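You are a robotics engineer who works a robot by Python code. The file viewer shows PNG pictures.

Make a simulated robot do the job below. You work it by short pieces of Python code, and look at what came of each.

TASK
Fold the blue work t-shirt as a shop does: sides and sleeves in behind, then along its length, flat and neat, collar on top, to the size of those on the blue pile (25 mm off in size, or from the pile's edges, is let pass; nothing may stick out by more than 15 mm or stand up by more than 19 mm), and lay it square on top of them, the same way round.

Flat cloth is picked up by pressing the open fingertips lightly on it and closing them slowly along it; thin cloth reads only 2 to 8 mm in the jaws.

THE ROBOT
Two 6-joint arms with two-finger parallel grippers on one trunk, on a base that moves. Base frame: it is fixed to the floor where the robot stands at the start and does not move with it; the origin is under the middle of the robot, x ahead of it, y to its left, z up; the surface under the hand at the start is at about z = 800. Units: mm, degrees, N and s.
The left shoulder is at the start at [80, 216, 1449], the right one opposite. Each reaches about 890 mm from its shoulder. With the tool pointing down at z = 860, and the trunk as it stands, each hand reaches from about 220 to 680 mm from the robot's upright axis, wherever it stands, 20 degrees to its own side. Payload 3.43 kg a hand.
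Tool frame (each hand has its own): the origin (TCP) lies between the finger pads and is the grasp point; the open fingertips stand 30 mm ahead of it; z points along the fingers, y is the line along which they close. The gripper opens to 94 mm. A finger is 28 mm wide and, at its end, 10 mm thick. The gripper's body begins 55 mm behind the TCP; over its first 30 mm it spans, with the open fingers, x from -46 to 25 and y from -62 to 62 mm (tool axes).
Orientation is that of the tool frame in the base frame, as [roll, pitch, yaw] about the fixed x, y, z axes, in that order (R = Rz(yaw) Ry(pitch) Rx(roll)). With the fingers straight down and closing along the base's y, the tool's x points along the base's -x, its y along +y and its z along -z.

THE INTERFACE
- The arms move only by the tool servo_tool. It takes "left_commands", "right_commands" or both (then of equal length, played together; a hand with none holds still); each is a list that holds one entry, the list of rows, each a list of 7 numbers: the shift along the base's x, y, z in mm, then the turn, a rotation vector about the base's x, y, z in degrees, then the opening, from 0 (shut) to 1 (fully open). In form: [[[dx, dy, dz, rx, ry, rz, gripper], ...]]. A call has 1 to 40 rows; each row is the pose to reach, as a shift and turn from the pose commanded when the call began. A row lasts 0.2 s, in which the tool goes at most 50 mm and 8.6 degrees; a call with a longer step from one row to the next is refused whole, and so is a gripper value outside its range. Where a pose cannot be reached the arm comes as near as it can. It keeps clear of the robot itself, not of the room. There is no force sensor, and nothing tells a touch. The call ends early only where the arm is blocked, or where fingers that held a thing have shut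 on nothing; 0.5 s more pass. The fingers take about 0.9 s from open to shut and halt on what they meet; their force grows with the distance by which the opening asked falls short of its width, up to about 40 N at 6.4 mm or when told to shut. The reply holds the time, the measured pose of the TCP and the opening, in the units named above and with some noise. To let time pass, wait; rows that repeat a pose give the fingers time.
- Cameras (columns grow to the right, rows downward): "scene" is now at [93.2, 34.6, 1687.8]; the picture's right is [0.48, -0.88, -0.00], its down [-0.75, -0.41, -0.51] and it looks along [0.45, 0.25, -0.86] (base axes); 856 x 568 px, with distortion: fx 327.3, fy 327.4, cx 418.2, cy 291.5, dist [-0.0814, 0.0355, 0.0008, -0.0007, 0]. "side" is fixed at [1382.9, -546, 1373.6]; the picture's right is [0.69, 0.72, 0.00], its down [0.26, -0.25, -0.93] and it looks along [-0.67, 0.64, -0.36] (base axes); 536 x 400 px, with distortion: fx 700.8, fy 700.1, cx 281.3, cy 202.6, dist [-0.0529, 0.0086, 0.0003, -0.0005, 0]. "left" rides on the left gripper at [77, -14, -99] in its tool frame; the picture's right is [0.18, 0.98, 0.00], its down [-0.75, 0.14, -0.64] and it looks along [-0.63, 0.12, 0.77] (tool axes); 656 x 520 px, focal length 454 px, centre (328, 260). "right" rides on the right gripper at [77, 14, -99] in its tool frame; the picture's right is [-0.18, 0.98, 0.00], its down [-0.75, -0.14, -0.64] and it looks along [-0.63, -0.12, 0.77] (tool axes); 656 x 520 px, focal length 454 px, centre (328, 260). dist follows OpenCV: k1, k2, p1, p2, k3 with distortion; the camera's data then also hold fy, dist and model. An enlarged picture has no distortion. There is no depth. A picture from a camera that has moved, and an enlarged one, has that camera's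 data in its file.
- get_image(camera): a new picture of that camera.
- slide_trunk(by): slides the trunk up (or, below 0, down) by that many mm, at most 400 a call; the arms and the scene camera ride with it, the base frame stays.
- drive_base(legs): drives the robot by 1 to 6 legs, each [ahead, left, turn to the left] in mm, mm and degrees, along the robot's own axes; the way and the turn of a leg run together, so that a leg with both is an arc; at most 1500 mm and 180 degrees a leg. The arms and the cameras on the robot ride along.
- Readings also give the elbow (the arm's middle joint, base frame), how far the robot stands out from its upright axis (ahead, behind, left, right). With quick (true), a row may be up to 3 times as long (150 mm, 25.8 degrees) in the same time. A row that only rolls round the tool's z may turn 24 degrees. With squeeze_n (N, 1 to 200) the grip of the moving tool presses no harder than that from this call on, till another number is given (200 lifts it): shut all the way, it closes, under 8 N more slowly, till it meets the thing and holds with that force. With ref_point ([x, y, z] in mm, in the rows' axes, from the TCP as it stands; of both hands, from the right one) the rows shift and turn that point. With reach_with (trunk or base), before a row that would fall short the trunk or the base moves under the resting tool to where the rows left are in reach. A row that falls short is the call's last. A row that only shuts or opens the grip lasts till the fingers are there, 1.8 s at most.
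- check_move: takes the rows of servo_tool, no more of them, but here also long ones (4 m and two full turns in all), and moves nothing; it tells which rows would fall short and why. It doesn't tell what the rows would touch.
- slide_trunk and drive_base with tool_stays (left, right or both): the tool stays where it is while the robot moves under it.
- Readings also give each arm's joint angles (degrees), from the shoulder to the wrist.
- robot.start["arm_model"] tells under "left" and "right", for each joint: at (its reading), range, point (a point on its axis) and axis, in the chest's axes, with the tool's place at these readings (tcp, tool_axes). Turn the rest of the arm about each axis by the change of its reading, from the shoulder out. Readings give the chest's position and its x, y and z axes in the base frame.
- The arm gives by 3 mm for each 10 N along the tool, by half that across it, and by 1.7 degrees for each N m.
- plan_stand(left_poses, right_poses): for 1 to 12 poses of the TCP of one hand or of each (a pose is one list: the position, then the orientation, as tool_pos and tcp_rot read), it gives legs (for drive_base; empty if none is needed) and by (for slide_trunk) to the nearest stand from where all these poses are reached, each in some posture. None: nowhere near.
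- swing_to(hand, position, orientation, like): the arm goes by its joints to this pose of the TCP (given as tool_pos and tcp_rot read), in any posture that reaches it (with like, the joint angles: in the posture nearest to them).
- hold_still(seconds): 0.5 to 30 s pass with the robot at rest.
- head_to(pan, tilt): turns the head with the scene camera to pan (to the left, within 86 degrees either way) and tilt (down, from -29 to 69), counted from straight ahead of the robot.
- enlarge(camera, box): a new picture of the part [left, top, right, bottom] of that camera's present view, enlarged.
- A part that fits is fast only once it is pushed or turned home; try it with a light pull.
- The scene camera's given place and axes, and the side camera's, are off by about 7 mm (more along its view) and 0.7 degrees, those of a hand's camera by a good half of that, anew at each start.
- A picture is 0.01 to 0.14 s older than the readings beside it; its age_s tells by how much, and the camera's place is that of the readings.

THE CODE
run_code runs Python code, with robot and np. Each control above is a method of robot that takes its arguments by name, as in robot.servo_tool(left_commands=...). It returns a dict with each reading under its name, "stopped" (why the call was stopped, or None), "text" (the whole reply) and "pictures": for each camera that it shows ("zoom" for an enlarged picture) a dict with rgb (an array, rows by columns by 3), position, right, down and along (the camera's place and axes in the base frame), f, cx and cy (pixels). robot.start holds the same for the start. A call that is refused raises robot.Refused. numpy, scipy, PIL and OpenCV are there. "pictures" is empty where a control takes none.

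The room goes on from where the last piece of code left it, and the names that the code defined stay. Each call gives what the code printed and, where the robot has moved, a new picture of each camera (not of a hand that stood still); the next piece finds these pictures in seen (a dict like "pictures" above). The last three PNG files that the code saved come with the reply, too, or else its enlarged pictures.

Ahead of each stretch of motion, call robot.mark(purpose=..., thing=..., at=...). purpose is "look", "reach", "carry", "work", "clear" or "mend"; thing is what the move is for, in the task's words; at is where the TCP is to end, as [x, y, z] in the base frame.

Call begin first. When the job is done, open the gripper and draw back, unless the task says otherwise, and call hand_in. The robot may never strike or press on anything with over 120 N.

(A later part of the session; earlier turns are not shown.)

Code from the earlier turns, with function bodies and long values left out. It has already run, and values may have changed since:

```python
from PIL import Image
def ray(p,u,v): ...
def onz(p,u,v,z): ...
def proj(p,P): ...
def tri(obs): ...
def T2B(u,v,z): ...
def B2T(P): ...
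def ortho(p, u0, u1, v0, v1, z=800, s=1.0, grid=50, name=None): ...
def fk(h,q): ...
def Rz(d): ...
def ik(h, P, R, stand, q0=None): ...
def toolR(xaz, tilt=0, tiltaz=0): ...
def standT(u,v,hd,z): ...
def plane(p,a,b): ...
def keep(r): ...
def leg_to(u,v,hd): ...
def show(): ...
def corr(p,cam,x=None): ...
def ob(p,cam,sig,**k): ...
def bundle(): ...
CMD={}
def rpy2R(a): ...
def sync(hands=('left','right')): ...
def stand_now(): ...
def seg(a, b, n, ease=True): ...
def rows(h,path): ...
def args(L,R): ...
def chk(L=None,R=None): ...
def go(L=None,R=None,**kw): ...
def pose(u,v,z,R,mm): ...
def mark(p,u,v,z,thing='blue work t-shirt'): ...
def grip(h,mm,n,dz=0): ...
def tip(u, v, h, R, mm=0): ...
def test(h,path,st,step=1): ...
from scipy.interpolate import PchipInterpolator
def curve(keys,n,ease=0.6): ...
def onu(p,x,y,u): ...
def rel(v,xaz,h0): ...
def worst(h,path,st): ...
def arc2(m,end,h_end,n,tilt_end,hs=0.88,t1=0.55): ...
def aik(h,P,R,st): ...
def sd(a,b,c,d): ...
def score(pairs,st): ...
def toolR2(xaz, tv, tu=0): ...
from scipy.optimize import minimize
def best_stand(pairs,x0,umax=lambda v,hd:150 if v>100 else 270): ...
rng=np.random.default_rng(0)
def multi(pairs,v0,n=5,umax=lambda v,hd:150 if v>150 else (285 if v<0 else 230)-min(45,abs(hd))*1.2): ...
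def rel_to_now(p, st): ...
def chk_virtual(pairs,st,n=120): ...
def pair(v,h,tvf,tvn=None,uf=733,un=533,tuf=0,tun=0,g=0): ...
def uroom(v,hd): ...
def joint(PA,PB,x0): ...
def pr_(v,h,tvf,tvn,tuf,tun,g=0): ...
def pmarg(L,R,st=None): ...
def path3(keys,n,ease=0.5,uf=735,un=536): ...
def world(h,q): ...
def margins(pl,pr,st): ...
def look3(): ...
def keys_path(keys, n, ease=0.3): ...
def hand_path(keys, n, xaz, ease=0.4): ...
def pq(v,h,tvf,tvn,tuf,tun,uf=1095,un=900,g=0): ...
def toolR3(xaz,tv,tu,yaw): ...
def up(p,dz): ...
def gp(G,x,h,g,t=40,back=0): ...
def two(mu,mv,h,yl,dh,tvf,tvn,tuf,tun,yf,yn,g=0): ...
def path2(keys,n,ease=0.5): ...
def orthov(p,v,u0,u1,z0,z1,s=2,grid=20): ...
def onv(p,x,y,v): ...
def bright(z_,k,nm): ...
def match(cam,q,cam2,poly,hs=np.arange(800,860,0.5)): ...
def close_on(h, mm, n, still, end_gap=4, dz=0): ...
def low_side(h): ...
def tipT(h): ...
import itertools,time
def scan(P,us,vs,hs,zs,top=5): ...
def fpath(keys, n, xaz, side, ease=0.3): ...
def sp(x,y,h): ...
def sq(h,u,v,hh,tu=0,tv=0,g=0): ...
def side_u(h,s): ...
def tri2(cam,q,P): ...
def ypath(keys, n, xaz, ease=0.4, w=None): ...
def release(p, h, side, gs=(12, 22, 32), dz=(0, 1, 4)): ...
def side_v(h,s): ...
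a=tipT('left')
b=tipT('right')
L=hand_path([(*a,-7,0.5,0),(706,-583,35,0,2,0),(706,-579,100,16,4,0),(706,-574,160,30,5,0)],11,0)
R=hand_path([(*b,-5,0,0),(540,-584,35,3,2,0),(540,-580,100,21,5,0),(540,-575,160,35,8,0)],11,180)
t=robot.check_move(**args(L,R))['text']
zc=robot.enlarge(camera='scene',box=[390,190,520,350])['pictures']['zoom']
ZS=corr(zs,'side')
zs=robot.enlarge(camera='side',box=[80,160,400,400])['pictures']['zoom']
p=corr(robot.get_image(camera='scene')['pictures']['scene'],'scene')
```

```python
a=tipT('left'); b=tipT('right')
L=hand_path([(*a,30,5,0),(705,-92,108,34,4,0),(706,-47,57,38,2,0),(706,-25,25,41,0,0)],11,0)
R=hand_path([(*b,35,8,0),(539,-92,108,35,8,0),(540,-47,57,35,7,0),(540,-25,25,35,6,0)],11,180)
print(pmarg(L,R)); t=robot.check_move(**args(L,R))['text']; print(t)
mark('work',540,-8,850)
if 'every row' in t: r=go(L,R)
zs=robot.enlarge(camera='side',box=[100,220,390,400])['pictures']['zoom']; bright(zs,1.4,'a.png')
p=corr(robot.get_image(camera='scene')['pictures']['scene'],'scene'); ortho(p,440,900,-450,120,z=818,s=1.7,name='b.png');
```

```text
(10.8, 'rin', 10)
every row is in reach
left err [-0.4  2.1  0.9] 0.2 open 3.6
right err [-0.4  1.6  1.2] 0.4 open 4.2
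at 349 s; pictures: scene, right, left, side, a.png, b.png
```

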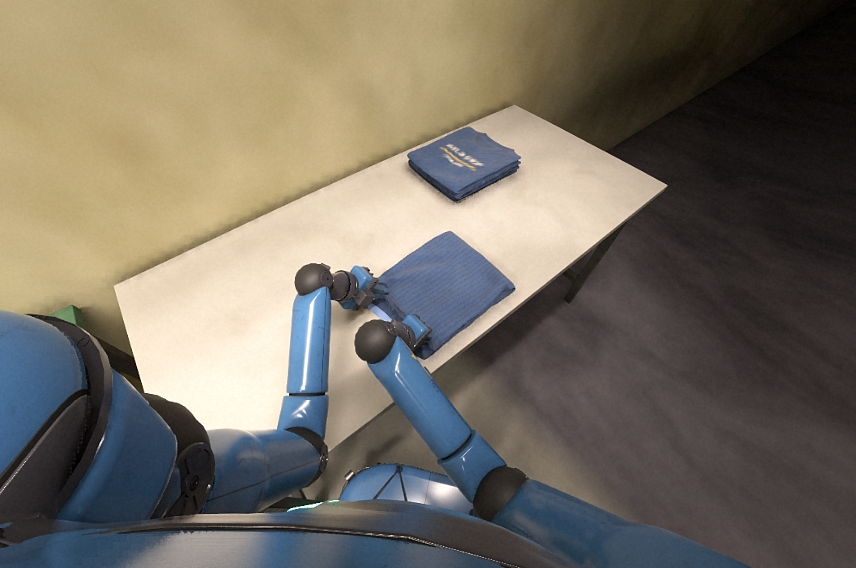

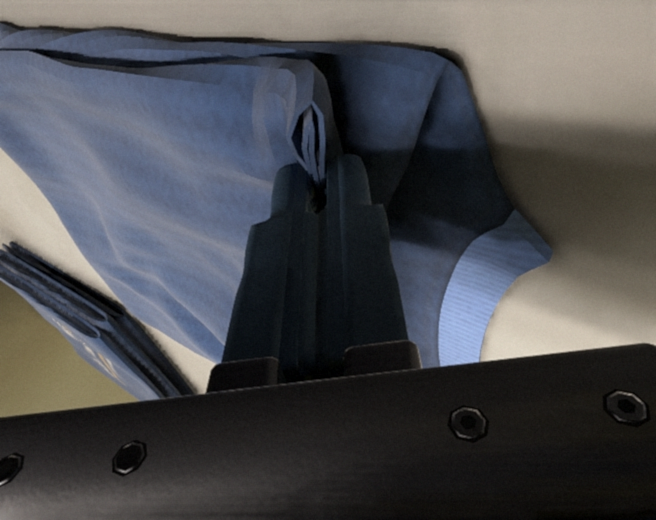

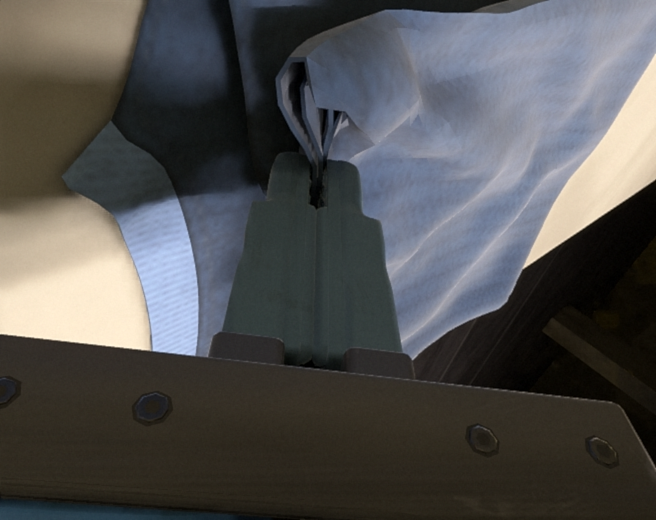

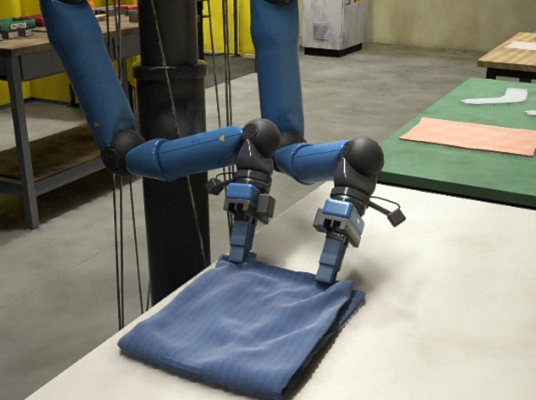

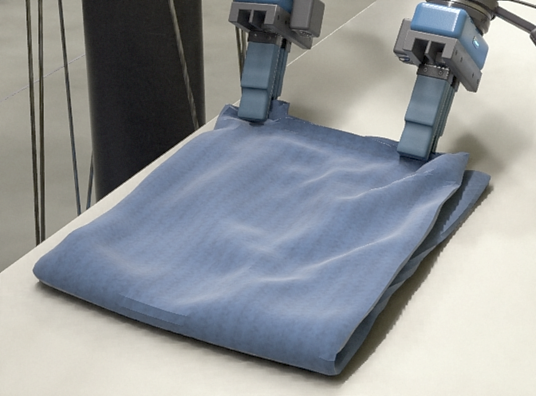

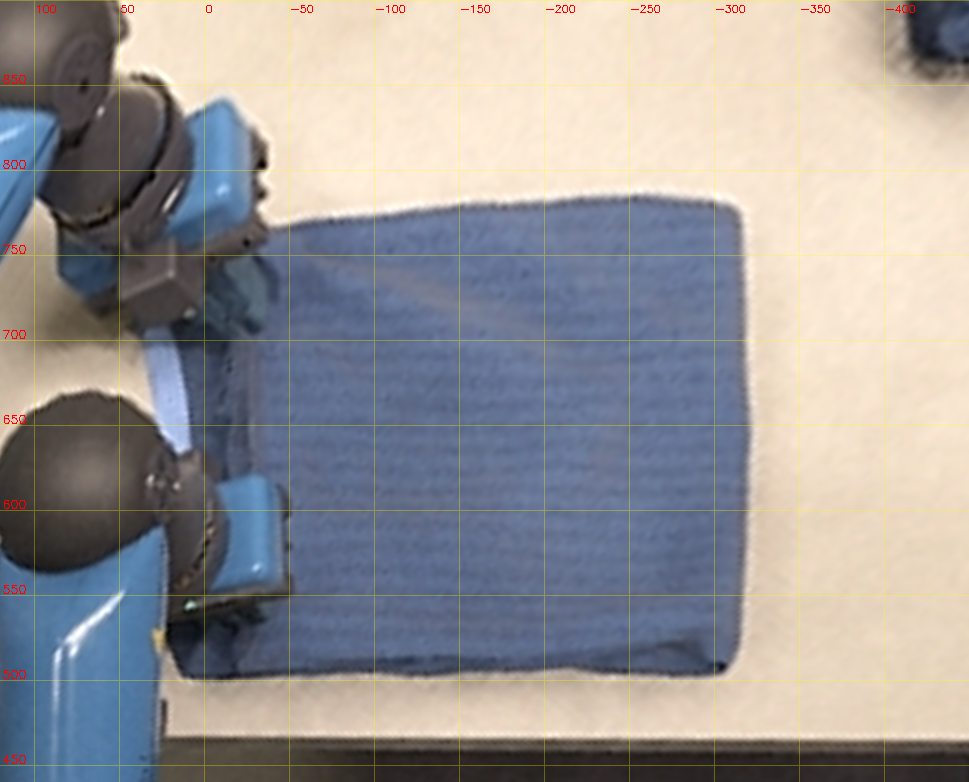

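```python
L=seg(CMD['left'],tip(706,-19,24,toolR2(0,41,0),0),2,False); R=seg(CMD['right'],tip(540,-19,24,toolR2(180,33,6),0),2,False)
def open_upper(p,gs):
    y=p[1][:,1]*np.sign(p[1][2,1]); return [[p[0]+y*(g-4)/2,p[1],g/94] for g in gs]
L+=open_upper(L[-1],(12,22,32)); R+=open_upper(R[-1],(12,22,32))
def tp(p): q=B2T(p[0]+30*p[1][:,2]); return np.array([q[0],q[1],q[2]-801])
a=tp(L[-1]); b=tp(R[-1]); print(a,b)
L+=hand_path([(*a,41,0,32),(706,a[1]+20,a[2]+8,35,0,34),(706,a[1]+26,a[2]+25,28,1,38),(708,a[1]+16,a[2]+48,22,2,46)],6,0)
R+=hand_path([(*b,33,6,32),(540,b[1]+20,b[2]+8,24,6,34),(540,b[1]+26,b[2]+25,21,6,38),(542,b[1]+16,b[2]+48,20,6,46)],6,180)
print(pmarg(L,R)); t=robot.check_move(**args(L,R))['text']; print(t)
mark('clear',542,0,905)
if 'every row' in t: r=go(L,R)
zs=robot.enlarge(camera='side',box=[100,220,390,400])['pictures']['zoom']; bright(zs,1.4,'a.png')
```

```text
[706.         -29.56593412  33.18482641] [540.         -30.74138795  31.62494649]
(8.7, 'rq6', 10)
every row is in reach
left err [-0.1  1.8  1.5] 0.1 open 45.6
right err [0.  0.5 1. ] 0.4 open 46.2
at 354 s; pictures: scene, right, left, side, a.png
```

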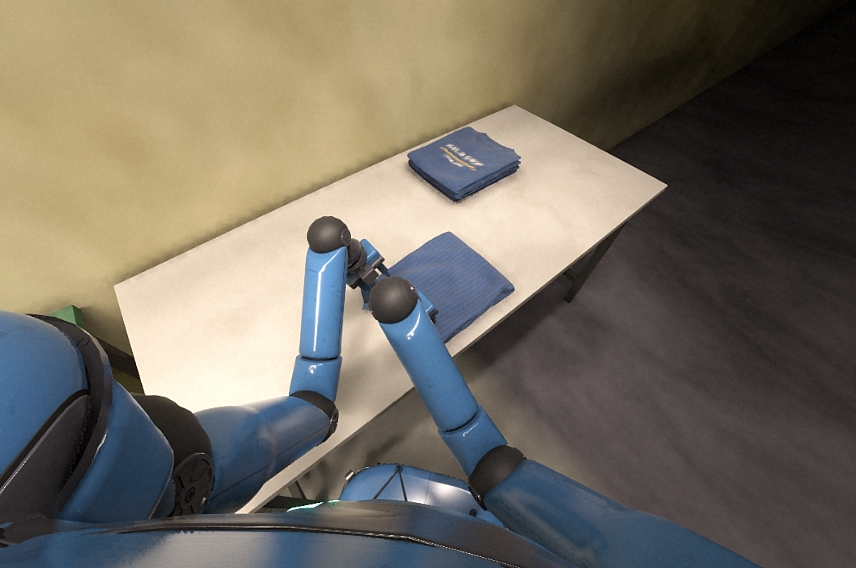

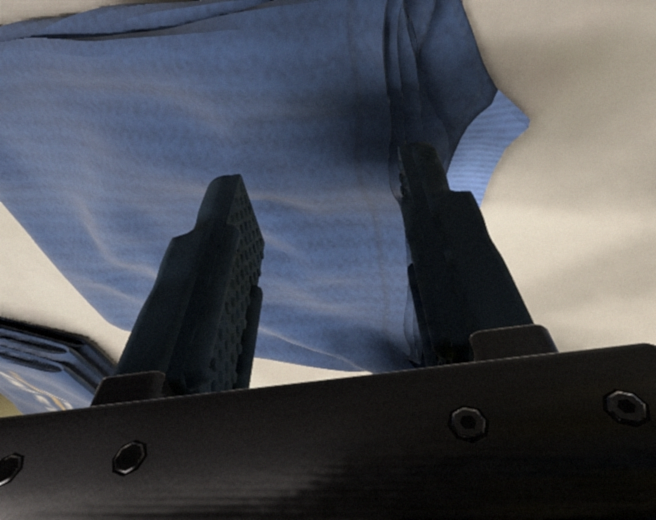

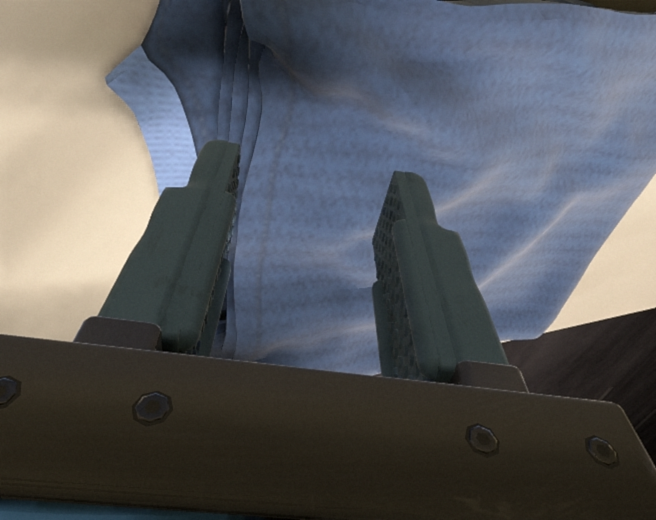

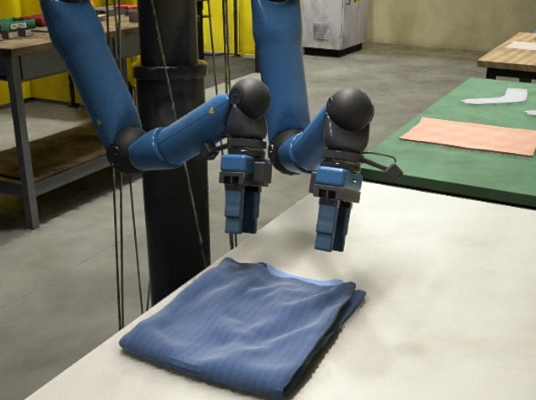

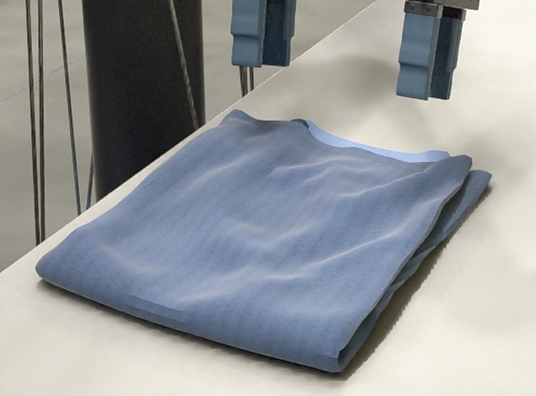

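```python
L_=corr(seen['left'],'left'); R_=corr(seen['right'],'right'); sc=corr(seen['scene'],'scene')
im=np.hstack([ortho(L_,480,800,-160,70,z=818,s=2.4,grid=20),ortho(R_,480,800,-160,70,z=818,s=2.4,grid=20)]); Image.fromarray(np.clip(255*(im/255.)**(1/1.5),0,255).astype(np.uint8)).save('a.png')
def press2(cu,cv,ang,h,sp=85,g=90,tuf=0,tun=0):
    a=np.radians(ang); d=np.array([np.cos(a),np.sin(a)])*sp
    return tip(cu+d[0],cv+d[1],h,toolR3(0,0,tuf,ang),g),tip(cu-d[0],cv-d[1],h,toolR3(180,0,tun,ang),g)
st=stand_now()
for c in ((640,-120,0,60),(640,-120,0,10),(630,-100,30,10),(600,-70,60,10),(560,-50,90,10),(560,0,90,10),(560,-100,90,10),(560,-150,90,10)):
    print(c,score([press2(*c)],st))
```

```text
(640, -120, 0, 60) (6.3, 'rq6', 0)
(640, -120, 0, 10) (37.6, 'rq6', 0)
(630, -100, 30, 10) (28.3, 'lq6', 0)
(600, -70, 60, 10) (1.0, 'lq6', 0)
(560, -50, 90, 10) (-11.2, 'lq6', 0)
(560, 0, 90, 10) (-14.8, 'lq6', 0)
(560, -100, 90, 10) (-3.8, 'lq6', 0)
(560, -150, 90, 10) (7.7, 'lq6', 0)
at 354 s; pictures: a.png
```

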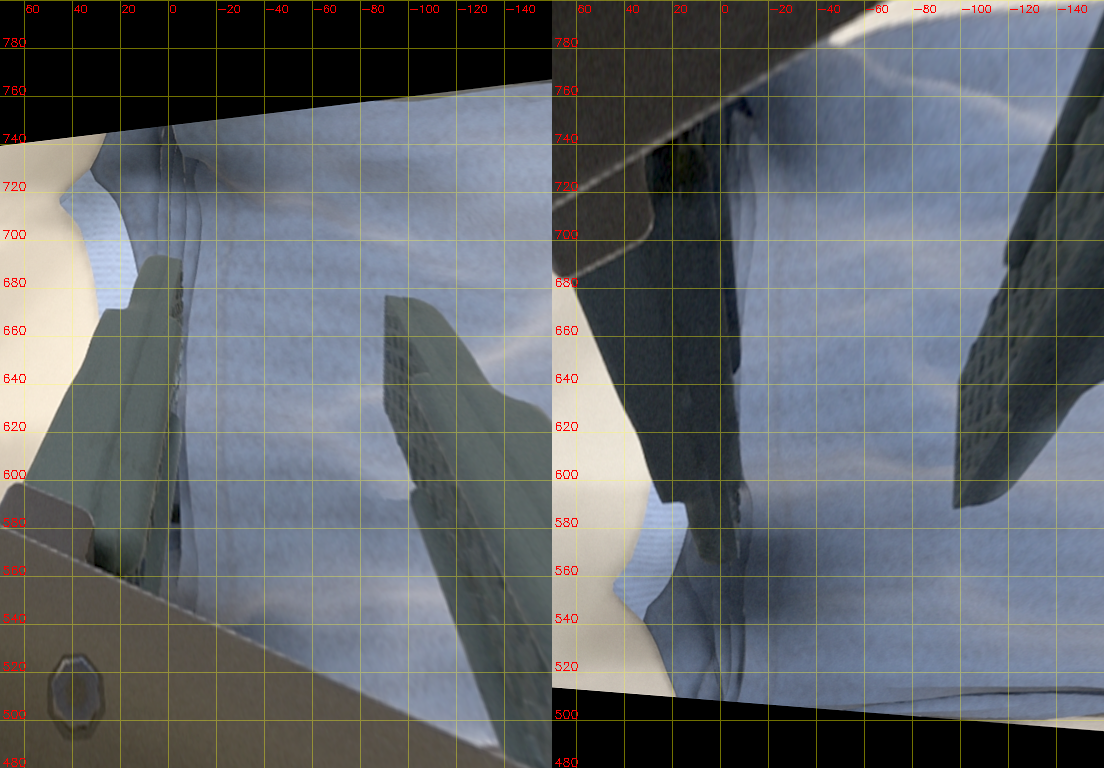

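```python
a=tipT('left'); b=tipT('right')
L=hand_path([(*a,22,2,46),(718,-75,68,12,1,72),(724,-118,42,2,0,88),(724,-125,7.5,0,0,90)],11,0)
R=hand_path([(*b,20,6,46),(548,-75,66,12,6,72),(554,-118,42,2,5,88),(554,-125,8,0,4,90)],11,180)
K=[(639,-125,0,0,4),(636,-127,22,-2,2),(624,-130,45,-5,0),(597,-133,69,-8,-2),(557,-135,90,-10,-4)]
f=PchipInterpolator(np.linspace(0,1,5),np.array(K,float)); tt=np.arange(1,25)/24; tt=0.6*tt+0.4*(0.5-0.5*np.cos(np.pi*tt))
TURN=[press2(cu,cv,an,8,85,90,tf,tn) for cu,cv,an,tf,tn in f(np.clip(tt,0,1))]
print(pmarg(L,R),score(TURN,stand_now())); t=robot.check_move(**args(L+[p[0] for p in TURN],R+[p[1] for p in TURN]))['text']; print(t)
mark('reach',554,-125,839)
if 'every row' in t: r=go(L,R,squeeze_n=200)
zs=robot.enlarge(camera='side',box=[100,220,390,400])['pictures']['zoom']; bright(zs,1.4,'a.png')
```

```text
(10.0, 'rq6', 0) (28.9, 'lq6', 14)
every row is in reach
left err [-0.1  2.2  2.3] 0.3 open 87.6
right err [0.5 1.  2.6] 0.1 open 88.2
at 357 s; pictures: scene, right, left, side, a.png
```

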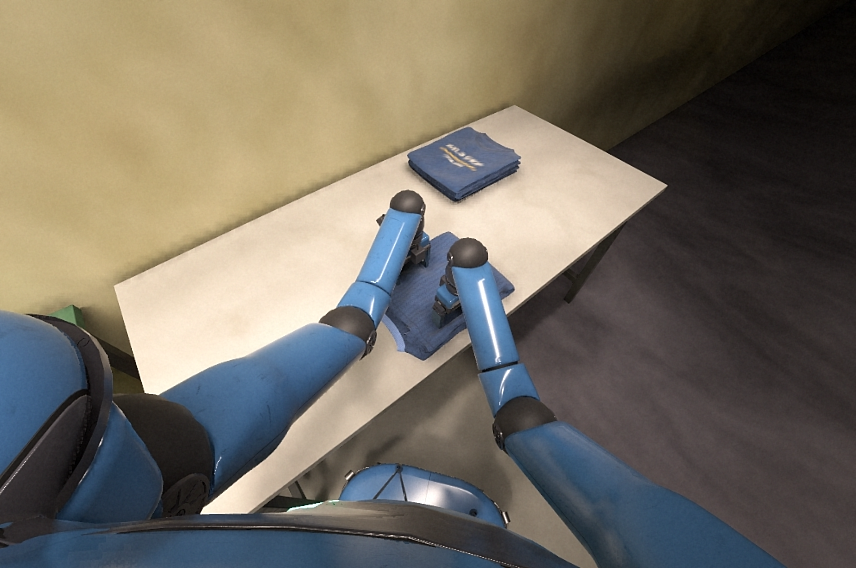

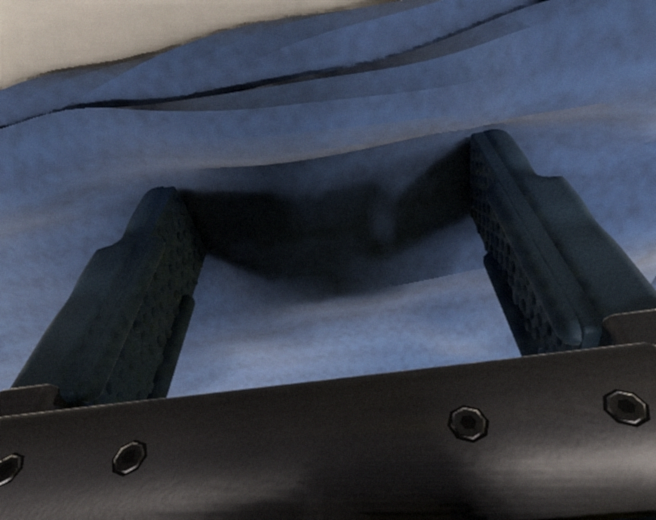

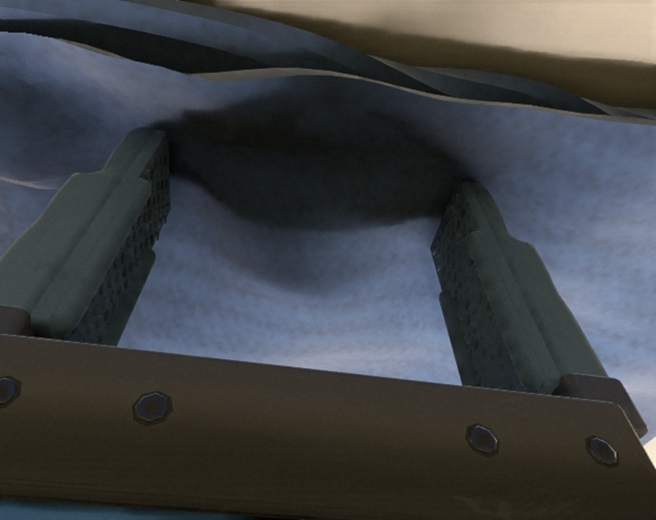

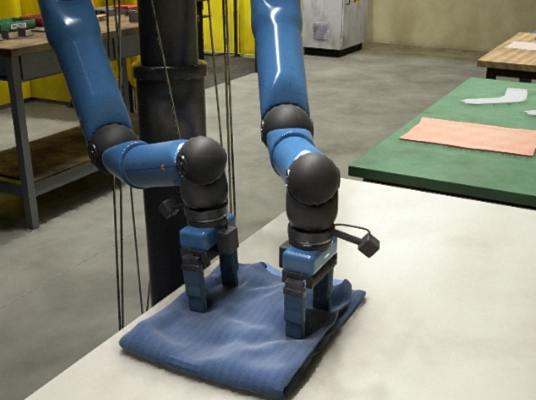

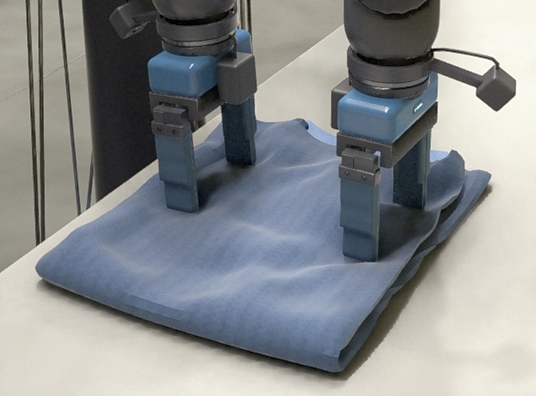

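```python
L=[];R=[]
for cu,cv,an,tf,tn in f(np.clip(tt,0,1)):
    L.append(press2(cu,cv,an,7.8+14*np.sin(np.radians(abs(tf))),85,90,tf,tn)[0]); R.append(press2(cu,cv,an,7.4+14*np.sin(np.radians(abs(tn))),85,90,tf,tn)[1])
t=robot.check_move(**args(L,R))['text']; print(t)
mark('carry',557,-220,839)
if 'every row' in t: r=go(L,R)
zs=robot.enlarge(camera='side',box=[60,220,390,400])['pictures']['zoom']; bright(zs,1.4,'a.png')
p=corr(robot.get_image(camera='scene')['pictures']['scene'],'scene'); ortho(p,360,850,-350,100,z=815,s=1.7,name='b.png');
```

```text
every row is in reach
left err [-0.5  2.3  1.9] 0.5 open 89.3
right err [0.5 1.1 2. ] 0.3 open 88.2
at 363 s; pictures: scene, right, left, side, a.png, b.png
```

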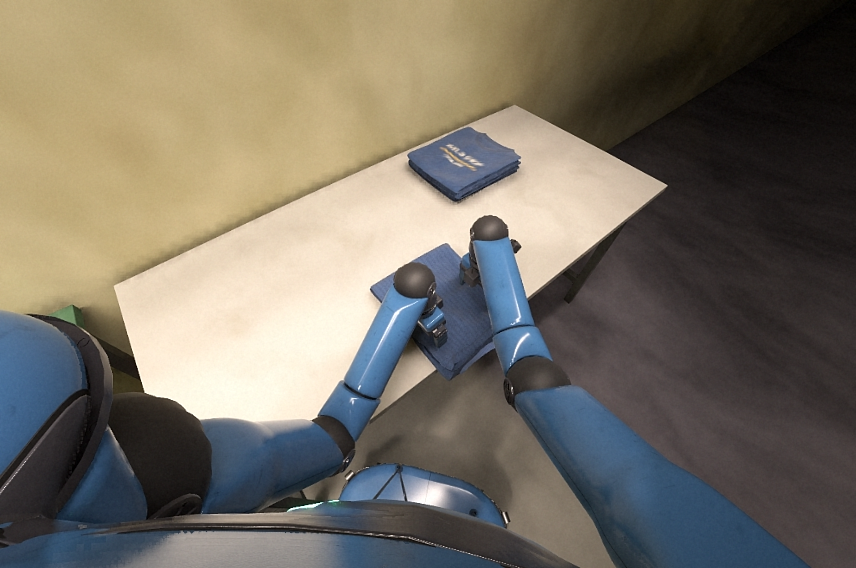

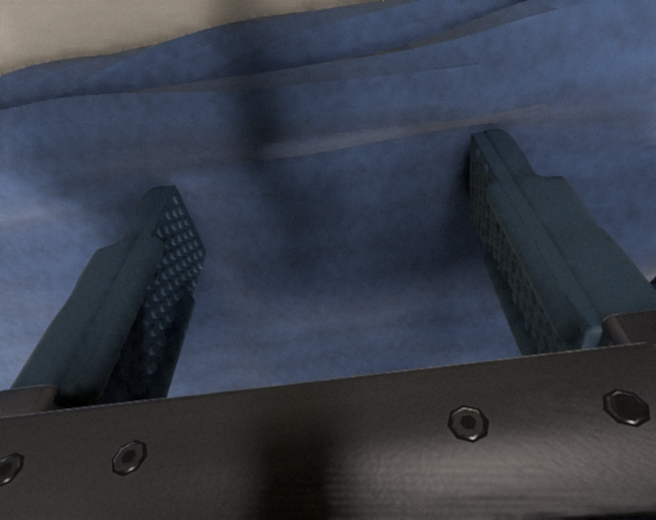

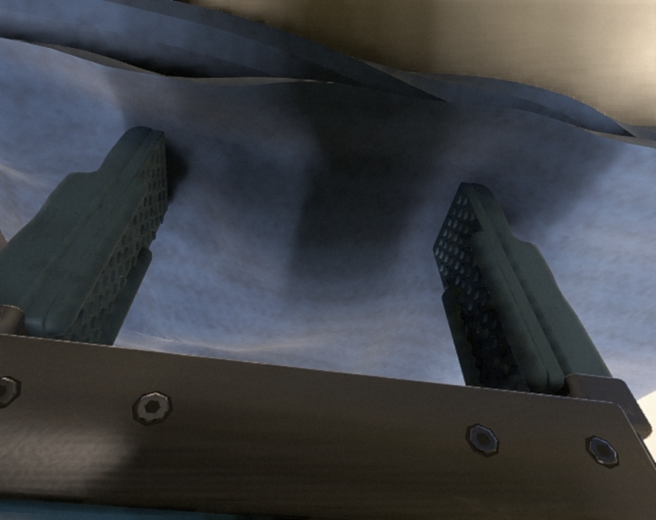

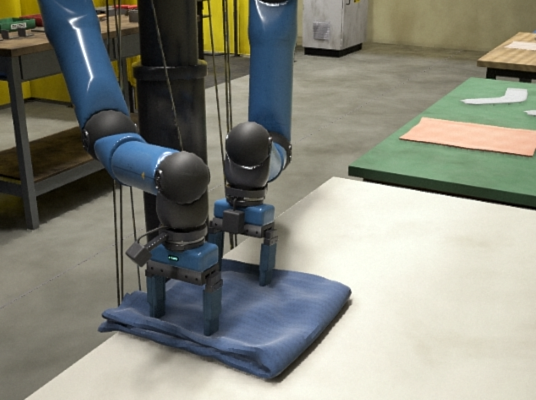

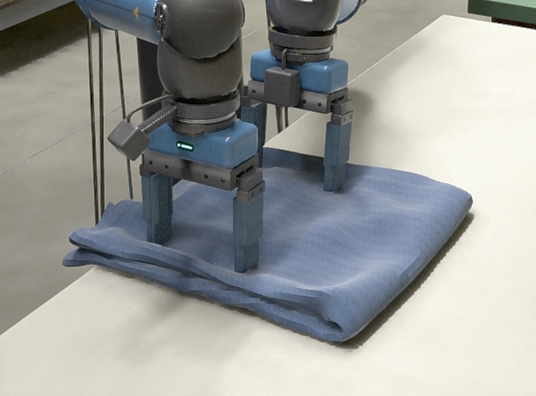

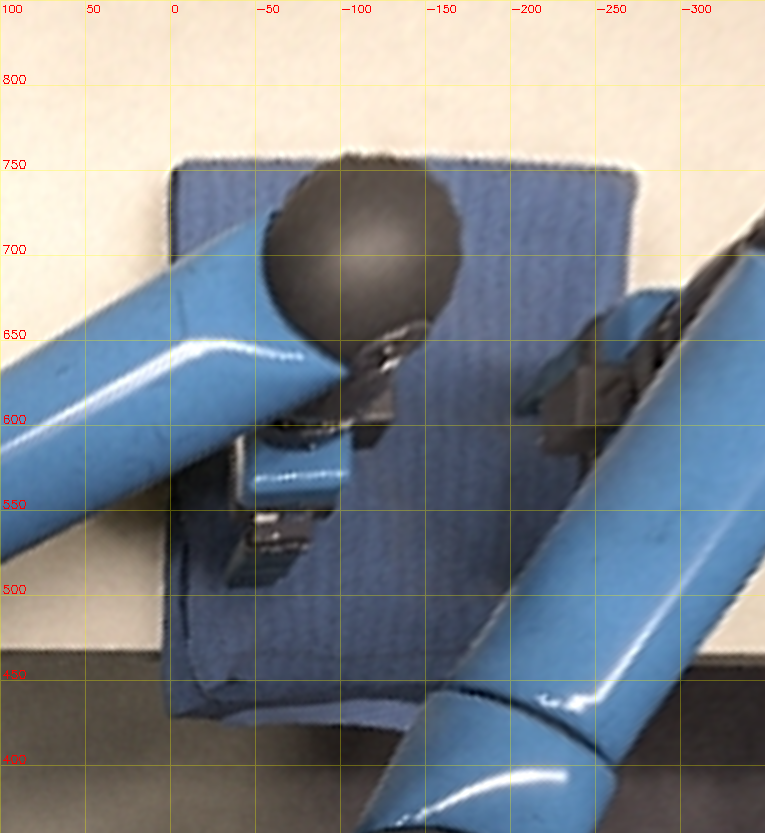

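```python
DG=190.
def PP(v,h,tvf,tvn,tuf,tun,mu=998,g=0): return two(mu,v,h,0,0,tvf,tvn,tuf,tun,0,0,g)
def umax(hd): return 305-35*min(1,abs(hd)/25)
def opt_stand(P,starts,zmin=1150):
    best=None
    for x0 in starts:
        def fo(x): return -score(P,standT(*x))[0]+2*(max(0,x[0]-umax(x[2]))+max(0,x[3]-1500)+max(0,zmin-x[3]))
        s=minimize(fo,x0,method='Nelder-Mead',options=dict(maxfev=300,initial_simplex=np.array([x0]+[np.array(x0)+d for d in np.diag([-30,60,10,-40])])))
        if best is None or s.fun<best.fun: best=s
    return best.x.round(),score(P,standT(*best.x))
S=[(265,-550,-30,1250),(290,-700,-10,1250),(265,-450,-45,1220)]
for tv in (-25,-35,-45):
    for tuf,tun in ((10,15),(15,25),(25,30),(30,40)):
        print(tv,tuf,tun,opt_stand([PP(-706,78,tv,tv,tuf,tun)],S))
```

```text
-25 10 15 (array([ 270., -556.,  -45., 1199.]), (1.8, 'lreach', 0))
-25 15 25 (array([ 269., -548.,  -48., 1259.]), (10.9, 'arms', 0))
-25 25 30 (array([ 261., -477.,  -49., 1221.]), (9.0, 'lreach', 0))
-25 30 40 (array([ 270., -462.,  -53., 1281.]), (17.2, 'arms', 0))
-35 10 15 (array([ 270., -611.,  -42., 1196.]), (-1.2, 'lreach', 0))
-35 15 25 (array([ 270., -571.,  -46., 1222.]), (5.9, 'lreach', 0))
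-35 25 30 (array([ 269., -588.,  -43., 1305.]), (8.6, 'lreach', 0))
-35 30 40 (array([ 270., -714.,  -35., 1389.]), (15.2, 'lreach', 0))
-45 10 15 (array([ 270., -654.,  -42., 1208.]), (-2.3, 'lreach', 0))
-45 15 25 (array([ 269., -612.,  -43., 1192.]), (0.7, 'lreach', 0))
-45 25 30 (array([ 264., -594.,  -42., 1246.]), (2.2, 'lreach', 0))
-45 30 40 (array([ 237., -682.,  -40., 1316.]), (7.5, 'lreach', 0))
at 363 s; pictures: none, as the robot has not moved
```

```python
def umax(hd): return 305-27*min(1,abs(hd)/25)
def PQ(v,h,tvf,tvn,tuf,tun,uf=1088,un=900,g=0): return pair(v,h,tvf,tvn,uf,un,tuf,tun,g)
def opt_all(tvmax,tumax,uf,un,n=5,g=0):
    best=None
    for i in range(n):
        x0=np.array([270,rng.uniform(-700,-480),rng.uniform(-52,-30),rng.uniform(1190,1330),tvmax,tvmax-rng.uniform(0,25),rng.uniform(10,tumax),rng.uniform(10,tumax)])
        def fo(x):
            pen=max(0,x[0]-umax(x[2]))+max(0,1170-x[3])+max(0,x[4]-tvmax)+max(0,x[5]-tvmax)+max(0,-52-x[4])+max(0,-52-x[5])+max(0,abs(x[6])-tumax)+max(0,abs(x[7])-tumax)
            return -score([PQ(-706,78,*x[4:],uf,un,g)],standT(*x[:4]))[0]+3*pen
        s=minimize(fo,x0,method='Nelder-Mead',options=dict(maxfev=900,initial_simplex=np.array([x0]+[x0+d for d in np.diag([-20,50,8,-40,-6,-8,-6,-6])])))
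        if best is None or s.fun<best.fun: best=s
    x=best.x; m=margins(*PQ(-706,78,*x[4:],uf,un),standT(*x[:4]))
    return x.round(),[(k,round(float(m[k]))) for k in sorted(m,key=m.get)[:3]]
for uf,un in ((1090,900),(1078,895)):
    for tvmax in (-25,-38):
        for tumax in (15,28): print(uf,un,tvmax,tumax,opt_all(tvmax,tumax,uf,un))
```

```text
1090 900 -25 15 (array([ 278., -706.,  -34., 1253.,  -25.,  -49.,    7.,   15.]), [('lreach', 22), ('rreach', 22), ('lq7', 22)])
1090 900 -25 28 (array([ 278., -572.,  -41., 1261.,  -25.,  -52.,   20.,   27.]), [('lreach', 27), ('arms', 27), ('rreach', 27)])
1090 900 -38 15 (array([ 278., -702.,  -35., 1265.,  -38.,  -50.,   12.,   15.]), [('arms', 13), ('rreach', 13), ('lreach', 14)])
1090 900 -38 28 (array([ 278., -736.,  -37., 1300.,  -38.,  -51.,   12.,   28.]), [('lreach', 21), ('arms', 22), ('lq7', 25)])
1078 895 -25 15 (array([ 278., -730.,  -27., 1304.,  -25.,  -49.,   14.,   14.]), [('arms', 27), ('lreach', 27), ('lq7', 27)])
1078 895 -25 28 (array([ 278., -594.,  -41., 1268.,  -25.,  -52.,   15.,   26.]), [('arms', 30), ('lreach', 30), ('rreach', 30)])
1078 895 -38 15 (array([ 278., -704.,  -35., 1259.,  -38.,  -52.,    9.,   13.]), [('lreach', 14), ('arms', 14), ('rreach', 14)])
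1078 895 -38 28 (array([ 278., -665.,  -40., 1290.,  -38.,  -52.,   14.,   23.]), [('arms', 18), ('lreach', 18), ('rreach', 19)])
at 363 s; pictures: none, as the robot has not moved
```

```python
UF,UN=1086,902
def best_tilt(v,h,st,tuf,tun,rf,rn):
    b=None
    for a in rf:
        for c in rn:
            s=score([PQ(v,h,a,c,tuf,tun,UF,UN)],st)
            if b is None or s[0]>b[0]: b=(s[0],s[1],a,c)
    return b
t0=time.time(); res=[]
for tuf,tun in ((12,16),(18,26)):
  for vb in (-700,-640,-580,-520):
    for hd in (-44,-38,-32,-26):
      for z in (1260,1300,1340):
        st=standT(278,vb,hd,z)
        e=best_tilt(-706,78,st,tuf,tun,(-25,),(-35,-43,-51))
        if e[0]<8: continue
        m=[best_tilt(v,h,st,tuf,tun,(-45,-30,-15,0,15),(-50,-35,-20,-5)) for v,h in ((-630,200),(-570,262),(-520,295))]
        res.append((min(e[0],m[0][0],m[1][0]),(tuf,tun),(vb,hd,z),e,m))
res.sort(key=lambda r:-r[0])
for r_ in res[:10]: print(r_)
print(time.time()-t0)
```

```text
(6.2, (18, 26), (-640, -32, 1300), (13.9, 'lreach', -25, -35), [(21.3, 'lq7', 15, -50), (6.2, 'lq6', 15, -50), (-10.5, 'lq6', 15, -50)])
(5.4, (18, 26), (-640, -38, 1340), (19.5, 'lreach', -25, -35), [(14.6, 'lq7', 15, -50), (5.4, 'lq7', 15, -50), (-3.6, 'lq7', 15, -50)])
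(0.3, (18, 26), (-700, -26, 1300), (18.3, 'lreach', -25, -43), [(9.2, 'lq7', 15, -50), (0.3, 'lq7', 15, -50), (-8.8, 'lq7', 15, -50)])
(-2.1, (18, 26), (-700, -32, 1300), (21.8, 'arms', -25, -51), [(6.6, 'lq7', 15, -50), (-2.1, 'lq7', 15, -50), (-11.5, 'lq6', 15, -50)])
(-2.8, (18, 26), (-700, -26, 1260), (17.9, 'arms', -25, -51), [(12.7, 'lq7', 15, -50), (-2.8, 'lq6', 15, -50), (-15.2, 'lq6', 15, -50)])
(-3.4, (18, 26), (-640, -38, 1300), (23.3, 'rreach', -25, -51), [(18.2, 'lq7', 15, -50), (-3.4, 'lq6', 15, -50), (-19.5, 'lq6', 15, -50)])
(-6.3, (18, 26), (-580, -44, 1300), (18.2, 'rreach', -25, -35), [(29.1, 'lq7', 15, -50), (-6.3, 'lq6', 15, -50), (-24.5, 'lq6', 15, -50)])
(-6.4, (18, 26), (-700, -38, 1300), (10.5, 'arms', -25, -51), [(3.1, 'lq7', 15, -50), (-6.4, 'lq6', 15, -50), (-19.5, 'lq6', 15, -50)])
(-6.4, (18, 26), (-700, -32, 1340), (24.1, 'lreach', -25, -43), [(2.6, 'lq7', 15, -50), (-6.4, 'lq7', 15, -50), (-15.7, 'lq7', 15, -50)])
(-9.4, (12, 16), (-700, -32, 1300), (19.1, 'lreach', -25, -43), [(4.7, 'lq7', 15, -50), (-9.4, 'lq6', 15, -50), (-22.1, 'lq6', 15, -50)])
2.076335906982422
at 363 s; pictures: none, as the robot has not moved
```

```python
def bt(v,h,sts,tuf,tun,rf,dmax=(0,10,20)):
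    b=None
    for a in rf:
        for d in dmax:
            P=[PQ(v,h,a,a-d,tuf,tun,UF,UN)]; s=min((score(P,st) for st in sts),key=lambda s:s[0])
            if b is None or s[0]>b[0]: b=(s[0],s[1],a,a-d)
    return b
t0=time.time(); out=[]
for tuf,tun in ((14,18),(20,26)):
  for hd in (-50,-44,-38,-32):
    for vb in (-660,-620,-580,-540,-500):
      for zb in (1240,1280,1320):
        B=standT(278,vb,hd,zb); e=bt(-706,78,[B],tuf,tun,(-25,),(0,10,20,26))
        if e[0]<12: continue
        m=bt(-650,172,[B],tuf,tun,(-25,-15,-5,5))
        out.append((min(e[0],m[0]),(tuf,tun),(vb,hd,zb),e,m))
out.sort(key=lambda r:-r[0])
for r_ in out[:12]: print(r_)
print(time.time()-t0)
```

```text
(-18.2, (20, 26), (-540, -44, 1280), (17.4, 'lreach', -25, -35), (-18.2, 'arms', 5, -15))
(-21.3, (20, 26), (-620, -38, 1320), (22.4, 'arms', -25, -35), (-21.3, 'arms', 5, -15))
(-21.4, (20, 26), (-580, -38, 1280), (18.2, 'lreach', -25, -35), (-21.4, 'arms', 5, -15))
(-22.1, (20, 26), (-660, -32, 1320), (21.9, 'lreach', -25, -45), (-22.1, 'arms', 5, -15))
(-23.8, (20, 26), (-620, -32, 1280), (17.1, 'lreach', -25, -35), (-23.8, 'arms', 5, -15))
(-24.8, (20, 26), (-540, -44, 1240), (15.5, 'rreach', -25, -51), (-24.8, 'arms', 5, -15))
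(-27.5, (14, 18), (-620, -38, 1280), (16.9, 'arms', -25, -35), (-27.5, 'arms', 5, -15))
(-28.6, (14, 18), (-660, -32, 1280), (16.1, 'lreach', -25, -45), (-28.6, 'arms', 5, -15))
(-28.6, (20, 26), (-580, -38, 1240), (19.2, 'arms', -25, -51), (-28.6, 'arms', 5, -15))
(-28.8, (20, 26), (-580, -44, 1280), (13.6, 'arms', -25, -45), (-28.8, 'arms', 5, -15))
(-29.8, (20, 26), (-660, -38, 1320), (18.5, 'arms', -25, -45), (-29.8, 'arms', 5, -15))
(-31.8, (20, 26), (-620, -38, 1280), (20.0, 'arms', -25, -51), (-31.8, 'arms', 5, -15))
0.991246223449707
at 363 s; pictures: none, as the robot has not moved
```

```python
for tuf,tun,hd,z in ((20,26,-44,1280),(20,26,-50,1280),(15,26,-48,1270)):
    print(tuf,tun,hd,z)
    B=standT(278,0,hd,z)
    for h in (300,260,220,180,140,100,78):
        print(h,' '.join('%4d:%4.0f %-4s%4d/%-4d'%(o,b[0],b[1][:4],b[2],b[3]) for o in (-80,-120,-160,-200,-240,-280) for b in [bt(o,h,[B],tuf,tun,(-25,-15,-5,5,15,25),(0,10,20))]))
```

```text
20 26 -44 1280
300  -80: -15 arms  25/5    -120:  -7 arms  25/5    -160:   1 arms  25/5    -200:   9 arms  25/5    -240:  18 arms  25/5    -280:  27 arms  25/5   
260  -80: -17 arms  25/5    -120:  -8 arms  25/5    -160:   1 arms  25/5    -200:  11 arms  25/5    -240:  20 arms  25/5    -280:  30 arms  25/5   
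220  -80: -17 arms  25/5    -120:  -7 arms  25/5    -160:   3 arms  25/5    -200:  14 arms  25/5    -240:  24 arms  25/5    -280:  34 arms  25/5   
180  -80: -13 arms  25/5    -120:  -3 arms  25/5    -160:   8 arms  25/5    -200:  19 arms  25/5    -240:  29 arms  25/5    -280:  39 arms  25/5   
140  -80:  -7 arms  25/5    -120:   4 arms  25/5    -160:  15 arms  25/5    -200:  25 arms  25/5    -240:  35 arms  25/5    -280:  45 arms  25/5   
100  -80:  -3 arms  15/-5   -120:  12 rin   25/5    -160:  23 arms  25/5    -200:  33 arms  25/5    -240:  43 arms  25/5    -280:  43 rrea  25/5   
78  -80:   4 arms  15/-5   -120:  14 arms  15/-5   -160:  28 arms  25/5    -200:  38 arms  25/5    -240:  38 rrea  25/5    -280:  36 rrea  15/5   
20 26 -50 1280
300  -80: -27 arms  15/-5   -120: -11 rin   25/5    -160:  -3 arms  25/5    -200:   5 arms  25/5    -240:  13 arms  25/5    -280:  22 arms  25/5   
260  -80: -29 rin   25/5    -120: -12 arms  25/5    -160:  -4 arms  25/5    -200:   6 arms  25/5    -240:  15 arms  25/5    -280:  24 arms  25/5   
220  -80: -29 rin   25/5    -120: -12 arms  25/5    -160:  -2 arms  25/5    -200:   8 arms  25/5    -240:  18 arms  25/5    -280:  28 arms  25/5   
180  -80: -27 arms  15/-5   -120: -11 rin   25/5    -160:   1 arms  25/5    -200:  12 arms  25/5    -240:  23 arms  25/5    -280:  33 arms  25/5   
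140  -80: -20 arms  15/-5   -120: -10 arms  15/-5   -160:   6 rin   25/5    -200:  19 arms  25/5    -240:  29 arms  25/5    -280:  31 rrea  25/15  
100  -80: -13 rin   15/-5   -120:  -0 arms  15/-5   -160:  10 arms  15/-5   -200:  24 rrea  25/5    -240:  24 rrea  15/5    -280:  22 rrea  25/15  
78  -80:  -7 arms   5/-15  -120:   5 rin   15/-5   -160:  17 arms  15/-5   -200:  18 rrea  15/-5   -240:  18 rrea  15/5    -280:  16 rrea  25/15  
15 26 -48 1270
300  -80: -21 rin   25/5    -120: -10 lq6   25/5    -160:  -0 lq6   25/5    -200:  11 lq6   25/5    -240:  23 arms  25/5    -280:  32 arms  25/5   
260  -80: -21 rin   25/5    -120:  -6 arms  25/5    -160:   4 arms  25/5    -200:  14 arms  25/5    -240:  24 arms  25/5    -280:  34 arms  25/5   
220  -80: -21 rin   25/5    -120:  -6 arms  25/5    -160:   5 arms  25/5    -200:  17 arms  25/5    -240:  27 arms  25/5    -280:  38 arms  25/5   
180  -80: -21 rin   25/5    -120:  -4 arms  25/5    -160:   9 arms  25/5    -200:  20 arms  25/5    -240:  31 arms  25/5    -280:  43 arms  25/5   
140  -80: -17 arms  15/-5   -120:  -4 rin   25/5    -160:  14 rin   25/5    -200:  26 arms  25/5    -240:  38 arms  25/5    -280:  40 rrea  25/15  
100  -80:  -6 arms  15/-5   -120:   6 arms  15/-5   -160:  18 arms  15/-5   -200:  32 rin   25/5    -240:  33 rrea  15/5    -280:  31 rrea  25/15  
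78  -80:  -2 arms -25/-45  -120:  13 arms  15/-5   -160:  24 arms  15/-5   -200:  27 rrea  15/-5   -240:  27 rrea  15/5    -280:  25 rrea  25/15
at 363 s; pictures: none, as the robot has not moved
```

```python
def opt_stroke(pts,tve,n=4,uf=1090,un=898,tumax=28,dmax=20):
    best=None
    for i in range(n):
        x0=np.array([275,rng.uniform(-480,-350),rng.uniform(-50,-35),rng.uniform(1230,1330),rng.uniform(12,tumax),rng.uniform(20,tumax),20,10,tve,10])
        def poses(x):
            out=[]
            for k,(v,h) in enumerate(pts):
                s=k/(len(pts)-1); a=x[6]+(x[8]-x[6])*s**1.5; d=x[7]+(x[9]-x[7])*s
                out.append(PQ(v,h,a,a-d,x[4],x[5],uf,un))
            return out
        def fo(x):
            pen=max(0,x[0]-umax(x[2]))+max(0,1170-x[3])+max(0,x[4]-tumax)+max(0,x[5]-tumax)+max(0,x[6]-25)+max(0,abs(x[7])-10)+max(0,x[8]-tve)+max(0,abs(x[9])-dmax)+max(0,x[8]-x[9]-tve)
            return -score(poses(x),standT(*x[:4]))[0]+3*pen
        s=minimize(fo,x0,method='Nelder-Mead',options=dict(maxfev=900,initial_simplex=np.array([x0]+[x0+d for d in np.diag([-20,50,8,-40,-6,-6,-8,-6,-5,6])])))
        if best is None or s.fun<best.fun: best=s
    x=best.x
    return x.round(),[score([p],standT(*x[:4]))[:2] for p in poses(x)]
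for tve in (0,-10,-18):
    print(tve,opt_stroke([(-520,297),(-600,235),(-660,160),(-706,78)],tve,3))
    print('   ',opt_stroke([(-620,212),(-670,145),(-706,78)],tve,3))
```

```text
0 (array([ 277., -379.,  -41., 1170.,   21.,   28.,   25.,   10.,   -0.,
          9.]), [(-8.3, 'arms'), (-2.2, 'arms'), (14.3, 'arms'), (-7.9, 'lreach')])
    (array([ 275., -428.,  -50., 1306.,   14.,   28.,   22.,    6.,   -0.,
         13.]), [(3.0, 'arms'), (35.0, 'arms'), (3.0, 'lreach')])
-10 (array([ 273., -349.,  -51., 1181.,   24.,   28.,   25.,   10.,  -10.,
          9.]), [(-11.5, 'lq6'), (-10.5, 'arms'), (1.5, 'arms'), (-11.5, 'lreach')])
    (array([ 275., -405.,  -53., 1175.,   14.,   28.,   25.,   10.,  -10.,
         17.]), [(3.1, 'arms'), (12.8, 'arms'), (3.1, 'rreach')])
-18 (array([ 278., -413.,  -46., 1213.,   22.,   28.,   25.,   10.,  -18.,
         12.]), [(-17.3, 'arms'), (-15.6, 'arms'), (-2.9, 'arms'), (-17.3, 'lreach')])
    (array([ 278., -419.,  -51., 1224.,   19.,   28.,   25.,   10.,  -18.,
         17.]), [(-5.1, 'arms'), (8.6, 'arms'), (-5.0, 'rreach')])
at 363 s; pictures: none, as the robot has not moved
```

```python
def opt_stroke2(pts,tve,d0max,n=4,uf=1090,un=898,tumax=26,dmax=42):
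    best=None
    for i in range(n):
        x0=np.array([275,rng.uniform(-580,-400),rng.uniform(-48,-32),rng.uniform(1250,1340),rng.uniform(10,tumax),rng.uniform(18,tumax),15,d0max*0.8,tve,30])
        def poses(x):
            out=[]
            for k,(v,h) in enumerate(pts):
                s=k/(len(pts)-1); a=x[6]+(x[8]-x[6])*s**1.5; d=x[7]+(x[9]-x[7])*s**0.6
                out.append(PQ(v,h,a,a-d,x[4],x[5],uf,un))
            return out
        def fo(x):
            pen=max(0,x[0]-umax(x[2]))+max(0,1170-x[3])+max(0,x[4]-tumax)+max(0,x[5]-tumax)+max(0,x[6]-20)+max(0,abs(x[7])-d0max)+max(0,x[8]-tve)+max(0,abs(x[9])-dmax)+max(0,-52-(x[8]-x[9]))
            return -score(poses(x),standT(*x[:4]))[0]+3*pen
        s=minimize(fo,x0,method='Nelder-Mead',options=dict(maxfev=1000,initial_simplex=np.array([x0]+[x0+d for d in np.diag([-20,50,8,-40,-6,-6,-8,-6,-5,6])])))
        if best is None or s.fun<best.fun: best=s
    x=best.x
    return x.round(),[score([p],standT(*x[:4]))[:2] for p in poses(x)]
for tve in (-5,-15):
  for d0 in (30,45):
    print(tve,d0,opt_stroke2([(-520,297),(-600,235),(-660,160),(-706,78)],tve,d0,3))
    print('   ',opt_stroke2([(-600,232),(-660,160),(-706,78)],tve,d0,3))
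```

```text
-5 30 (array([ 270., -408.,  -43., 1230.,   25.,   26.,   20.,   29.,   -5.,
         34.]), [(0.8, 'arms'), (13.7, 'arms'), (31.7, 'arms'), (0.9, 'rreach')])
    (array([ 278., -423.,  -41., 1185.,   23.,   20.,   20.,   30.,   -5.,
         33.]), [(11.8, 'arms'), (25.0, 'arms'), (11.8, 'lreach')])
-5 45 (array([ 269., -488.,  -34., 1247.,   26.,   15.,   20.,   45.,   -5.,
         33.]), [(12.8, 'arms'), (13.2, 'arms'), (21.8, 'arms'), (12.9, 'lreach')])
    (array([ 276., -528.,  -40., 1285.,   18.,   23.,   20.,   45.,   -5.,
         31.]), [(27.4, 'arms'), (28.1, 'arms'), (27.4, 'lreach')])
-15 30 (array([ 273., -449.,  -41., 1227.,   26.,   26.,   20.,   30.,  -16.,
         29.]), [(-3.9, 'arms'), (-0.1, 'arms'), (12.0, 'arms'), (-3.7, 'lreach')])
    (array([ 278., -477.,  -40., 1196.,   20.,   22.,   20.,   30.,  -15.,
         28.]), [(7.7, 'arms'), (11.9, 'arms'), (7.7, 'lreach')])
-15 45 (array([ 270., -496.,  -38., 1260.,   26.,   26.,   20.,   42.,  -15.,
         37.]), [(7.5, 'arms'), (10.7, 'arms'), (23.1, 'arms'), (7.6, 'lreach')])
    (array([ 276., -515.,  -36., 1216.,   24.,   23.,   20.,   44.,  -15.,
         37.]), [(21.8, 'lq6'), (21.7, 'arms'), (21.8, 'lreach')])
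at 363 s; pictures: none, as the robot has not moved
```

```python
PATH=np.array([(-520,297),(-565,266),(-605,228),(-660,160),(-706,78)],float)
def plan_poses(x,uf=1090,un=898):
    vA,hA,vB,hB,z,tuf,tun,a0,d0,aM,dM,aE,dE=x
    A=standT(276,vA,hA,z); B=standT(276,vB,hB,z); Mi=standT(276,(vA+vB)/2,(hA+hB)/2,z)
    P0=PQ(*PATH[0],a0,a0-d0,tuf,tun,uf,un); P1=PQ(*PATH[1],(a0+aM)/2,(a0+aM-d0-dM)/2,tuf,tun,uf,un); M=PQ(*PATH[2],aM,aM-dM,tuf,tun,uf,un)
    a=0.62*aM+0.38*aE; P3=PQ(*PATH[3],a,a-(dM+dE)/2,tuf,tun,uf,un); E=PQ(*PATH[4],aE,aE-dE,tuf,tun,uf,un)
    return [(P0,A),(P1,A),(M,A),(M,Mi),(M,B),(P3,B),(E,B)]
def run_opt(tve,tumax,d0max,n=3):
    best=None
    for i in range(n):
        x0=np.array([rng.uniform(-330,-230),rng.uniform(-48,-38),rng.uniform(-540,-470),-38,rng.uniform(1230,1300),tumax-4,tumax-2,15,d0max,18,38,tve,33])
        def fo(x):
            pen=max(0,1170-x[4])+max(0,x[5]-tumax)+max(0,x[6]-tumax)+max(0,x[7]-20)+max(0,abs(x[8])-d0max)+max(0,x[9]-22)+max(0,x[10]-44)+max(0,x[11]-tve)+max(0,-50-(x[11]-x[12]))
            return -min(score([p],s)[0] for p,s in plan_poses(x))+3*pen
        s=minimize(fo,x0,method='Nelder-Mead',options=dict(maxfev=1200,initial_simplex=np.array([x0]+[x0+d for d in np.diag([40,6,40,6,-30,-5,-5,-6,-6,-6,-6,-4,5])])))
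        if best is None or s.fun<best.fun: best=s
    return best.x.round(),[score([p],s)[:2] for p,s in plan_poses(best.x)]
for a_ in ((-10,24,15),(-10,18,15),(-10,24,25)): print(a_,run_opt(*a_))
```

```text
(-10, 24, 15) (array([-234.,  -43., -523.,  -39., 1270.,   19.,   22.,   18.,   15.,
         22.,   40.,  -10.,   33.]), [(19.4, 'arms'), (39.0, 'lreach'), (19.4, 'rreach'), (51.4, 'arms'), (19.9, 'arms'), (27.0, 'arms'), (19.4, 'lreach')])
(-10, 18, 15) (array([-284.,  -37., -543.,  -38., 1257.,   14.,   17.,   19.,   13.,
         22.,   41.,  -11.,   31.]), [(14.8, 'arms'), (26.9, 'rq6'), (14.8, 'lreach'), (46.0, 'rq6'), (14.8, 'lq6'), (24.6, 'arms'), (14.9, 'rreach')])
(-10, 24, 25) (array([-244.,  -42., -514.,  -39., 1248.,   20.,   24.,   15.,   25.,
         22.,   43.,  -10.,   35.]), [(26.4, 'arms'), (41.5, 'lreach'), (26.5, 'lreach'), (54.2, 'arms'), (26.4, 'lq6'), (29.0, 'arms'), (26.4, 'rreach')])
at 363 s; pictures: none, as the robot has not moved
```

```python
DG=188.; TUF,TUN=19,22; VC=-134
def GP(u,h,tvf,tvn,g=0,v=None,yl=90): return two(u,VC if v is None else v,h,yl,0,tvf,tvn,TUF,TUN,yl,yl,g)
for tg in (75,62):
  for uh in (520,600):
    P=[GP(385,15,tg,tg),GP(460,0,tg,tg),GP(460+(uh-460)*0.45,140,45,40),GP(uh,305,20,10)]
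    out=scan(P,range(-250,101,50),range(-500,1,50),(-10,0,10,20,30),(1265,),3)
    print(tg,uh,out)
```

```text
75 520 [((22.3, 'lreach', 3), (-250, -100, 0, 1265)), ((10.4, 'rsing', 1), (-250, -150, 0, 1265)), ((3.1, 'lreach', 3), (-250, -50, 0, 1265))]
75 600 [((16.2, 'rsing', 1), (-150, -350, 10, 1265)), ((9.3, 'rsing', 0), (-150, -150, 0, 1265)), ((7.7, 'rq6', 3), (-150, -100, 0, 1265))]
62 520 [((27.6, 'lq6', 3), (-200, -400, 10, 1265)), ((26.4, 'rq6', 3), (-200, -450, 20, 1265)), ((24.7, 'lreach', 3), (-250, -300, 10, 1265))]
62 600 [((38.6, 'rreach', 3), (-150, -350, 10, 1265)), ((37.5, 'lreach', 3), (-100, -500, 20, 1265)), ((22.2, 'lq6', 3), (-100, -450, 10, 1265))]
at 363 s; pictures: none, as the robot has not moved
```

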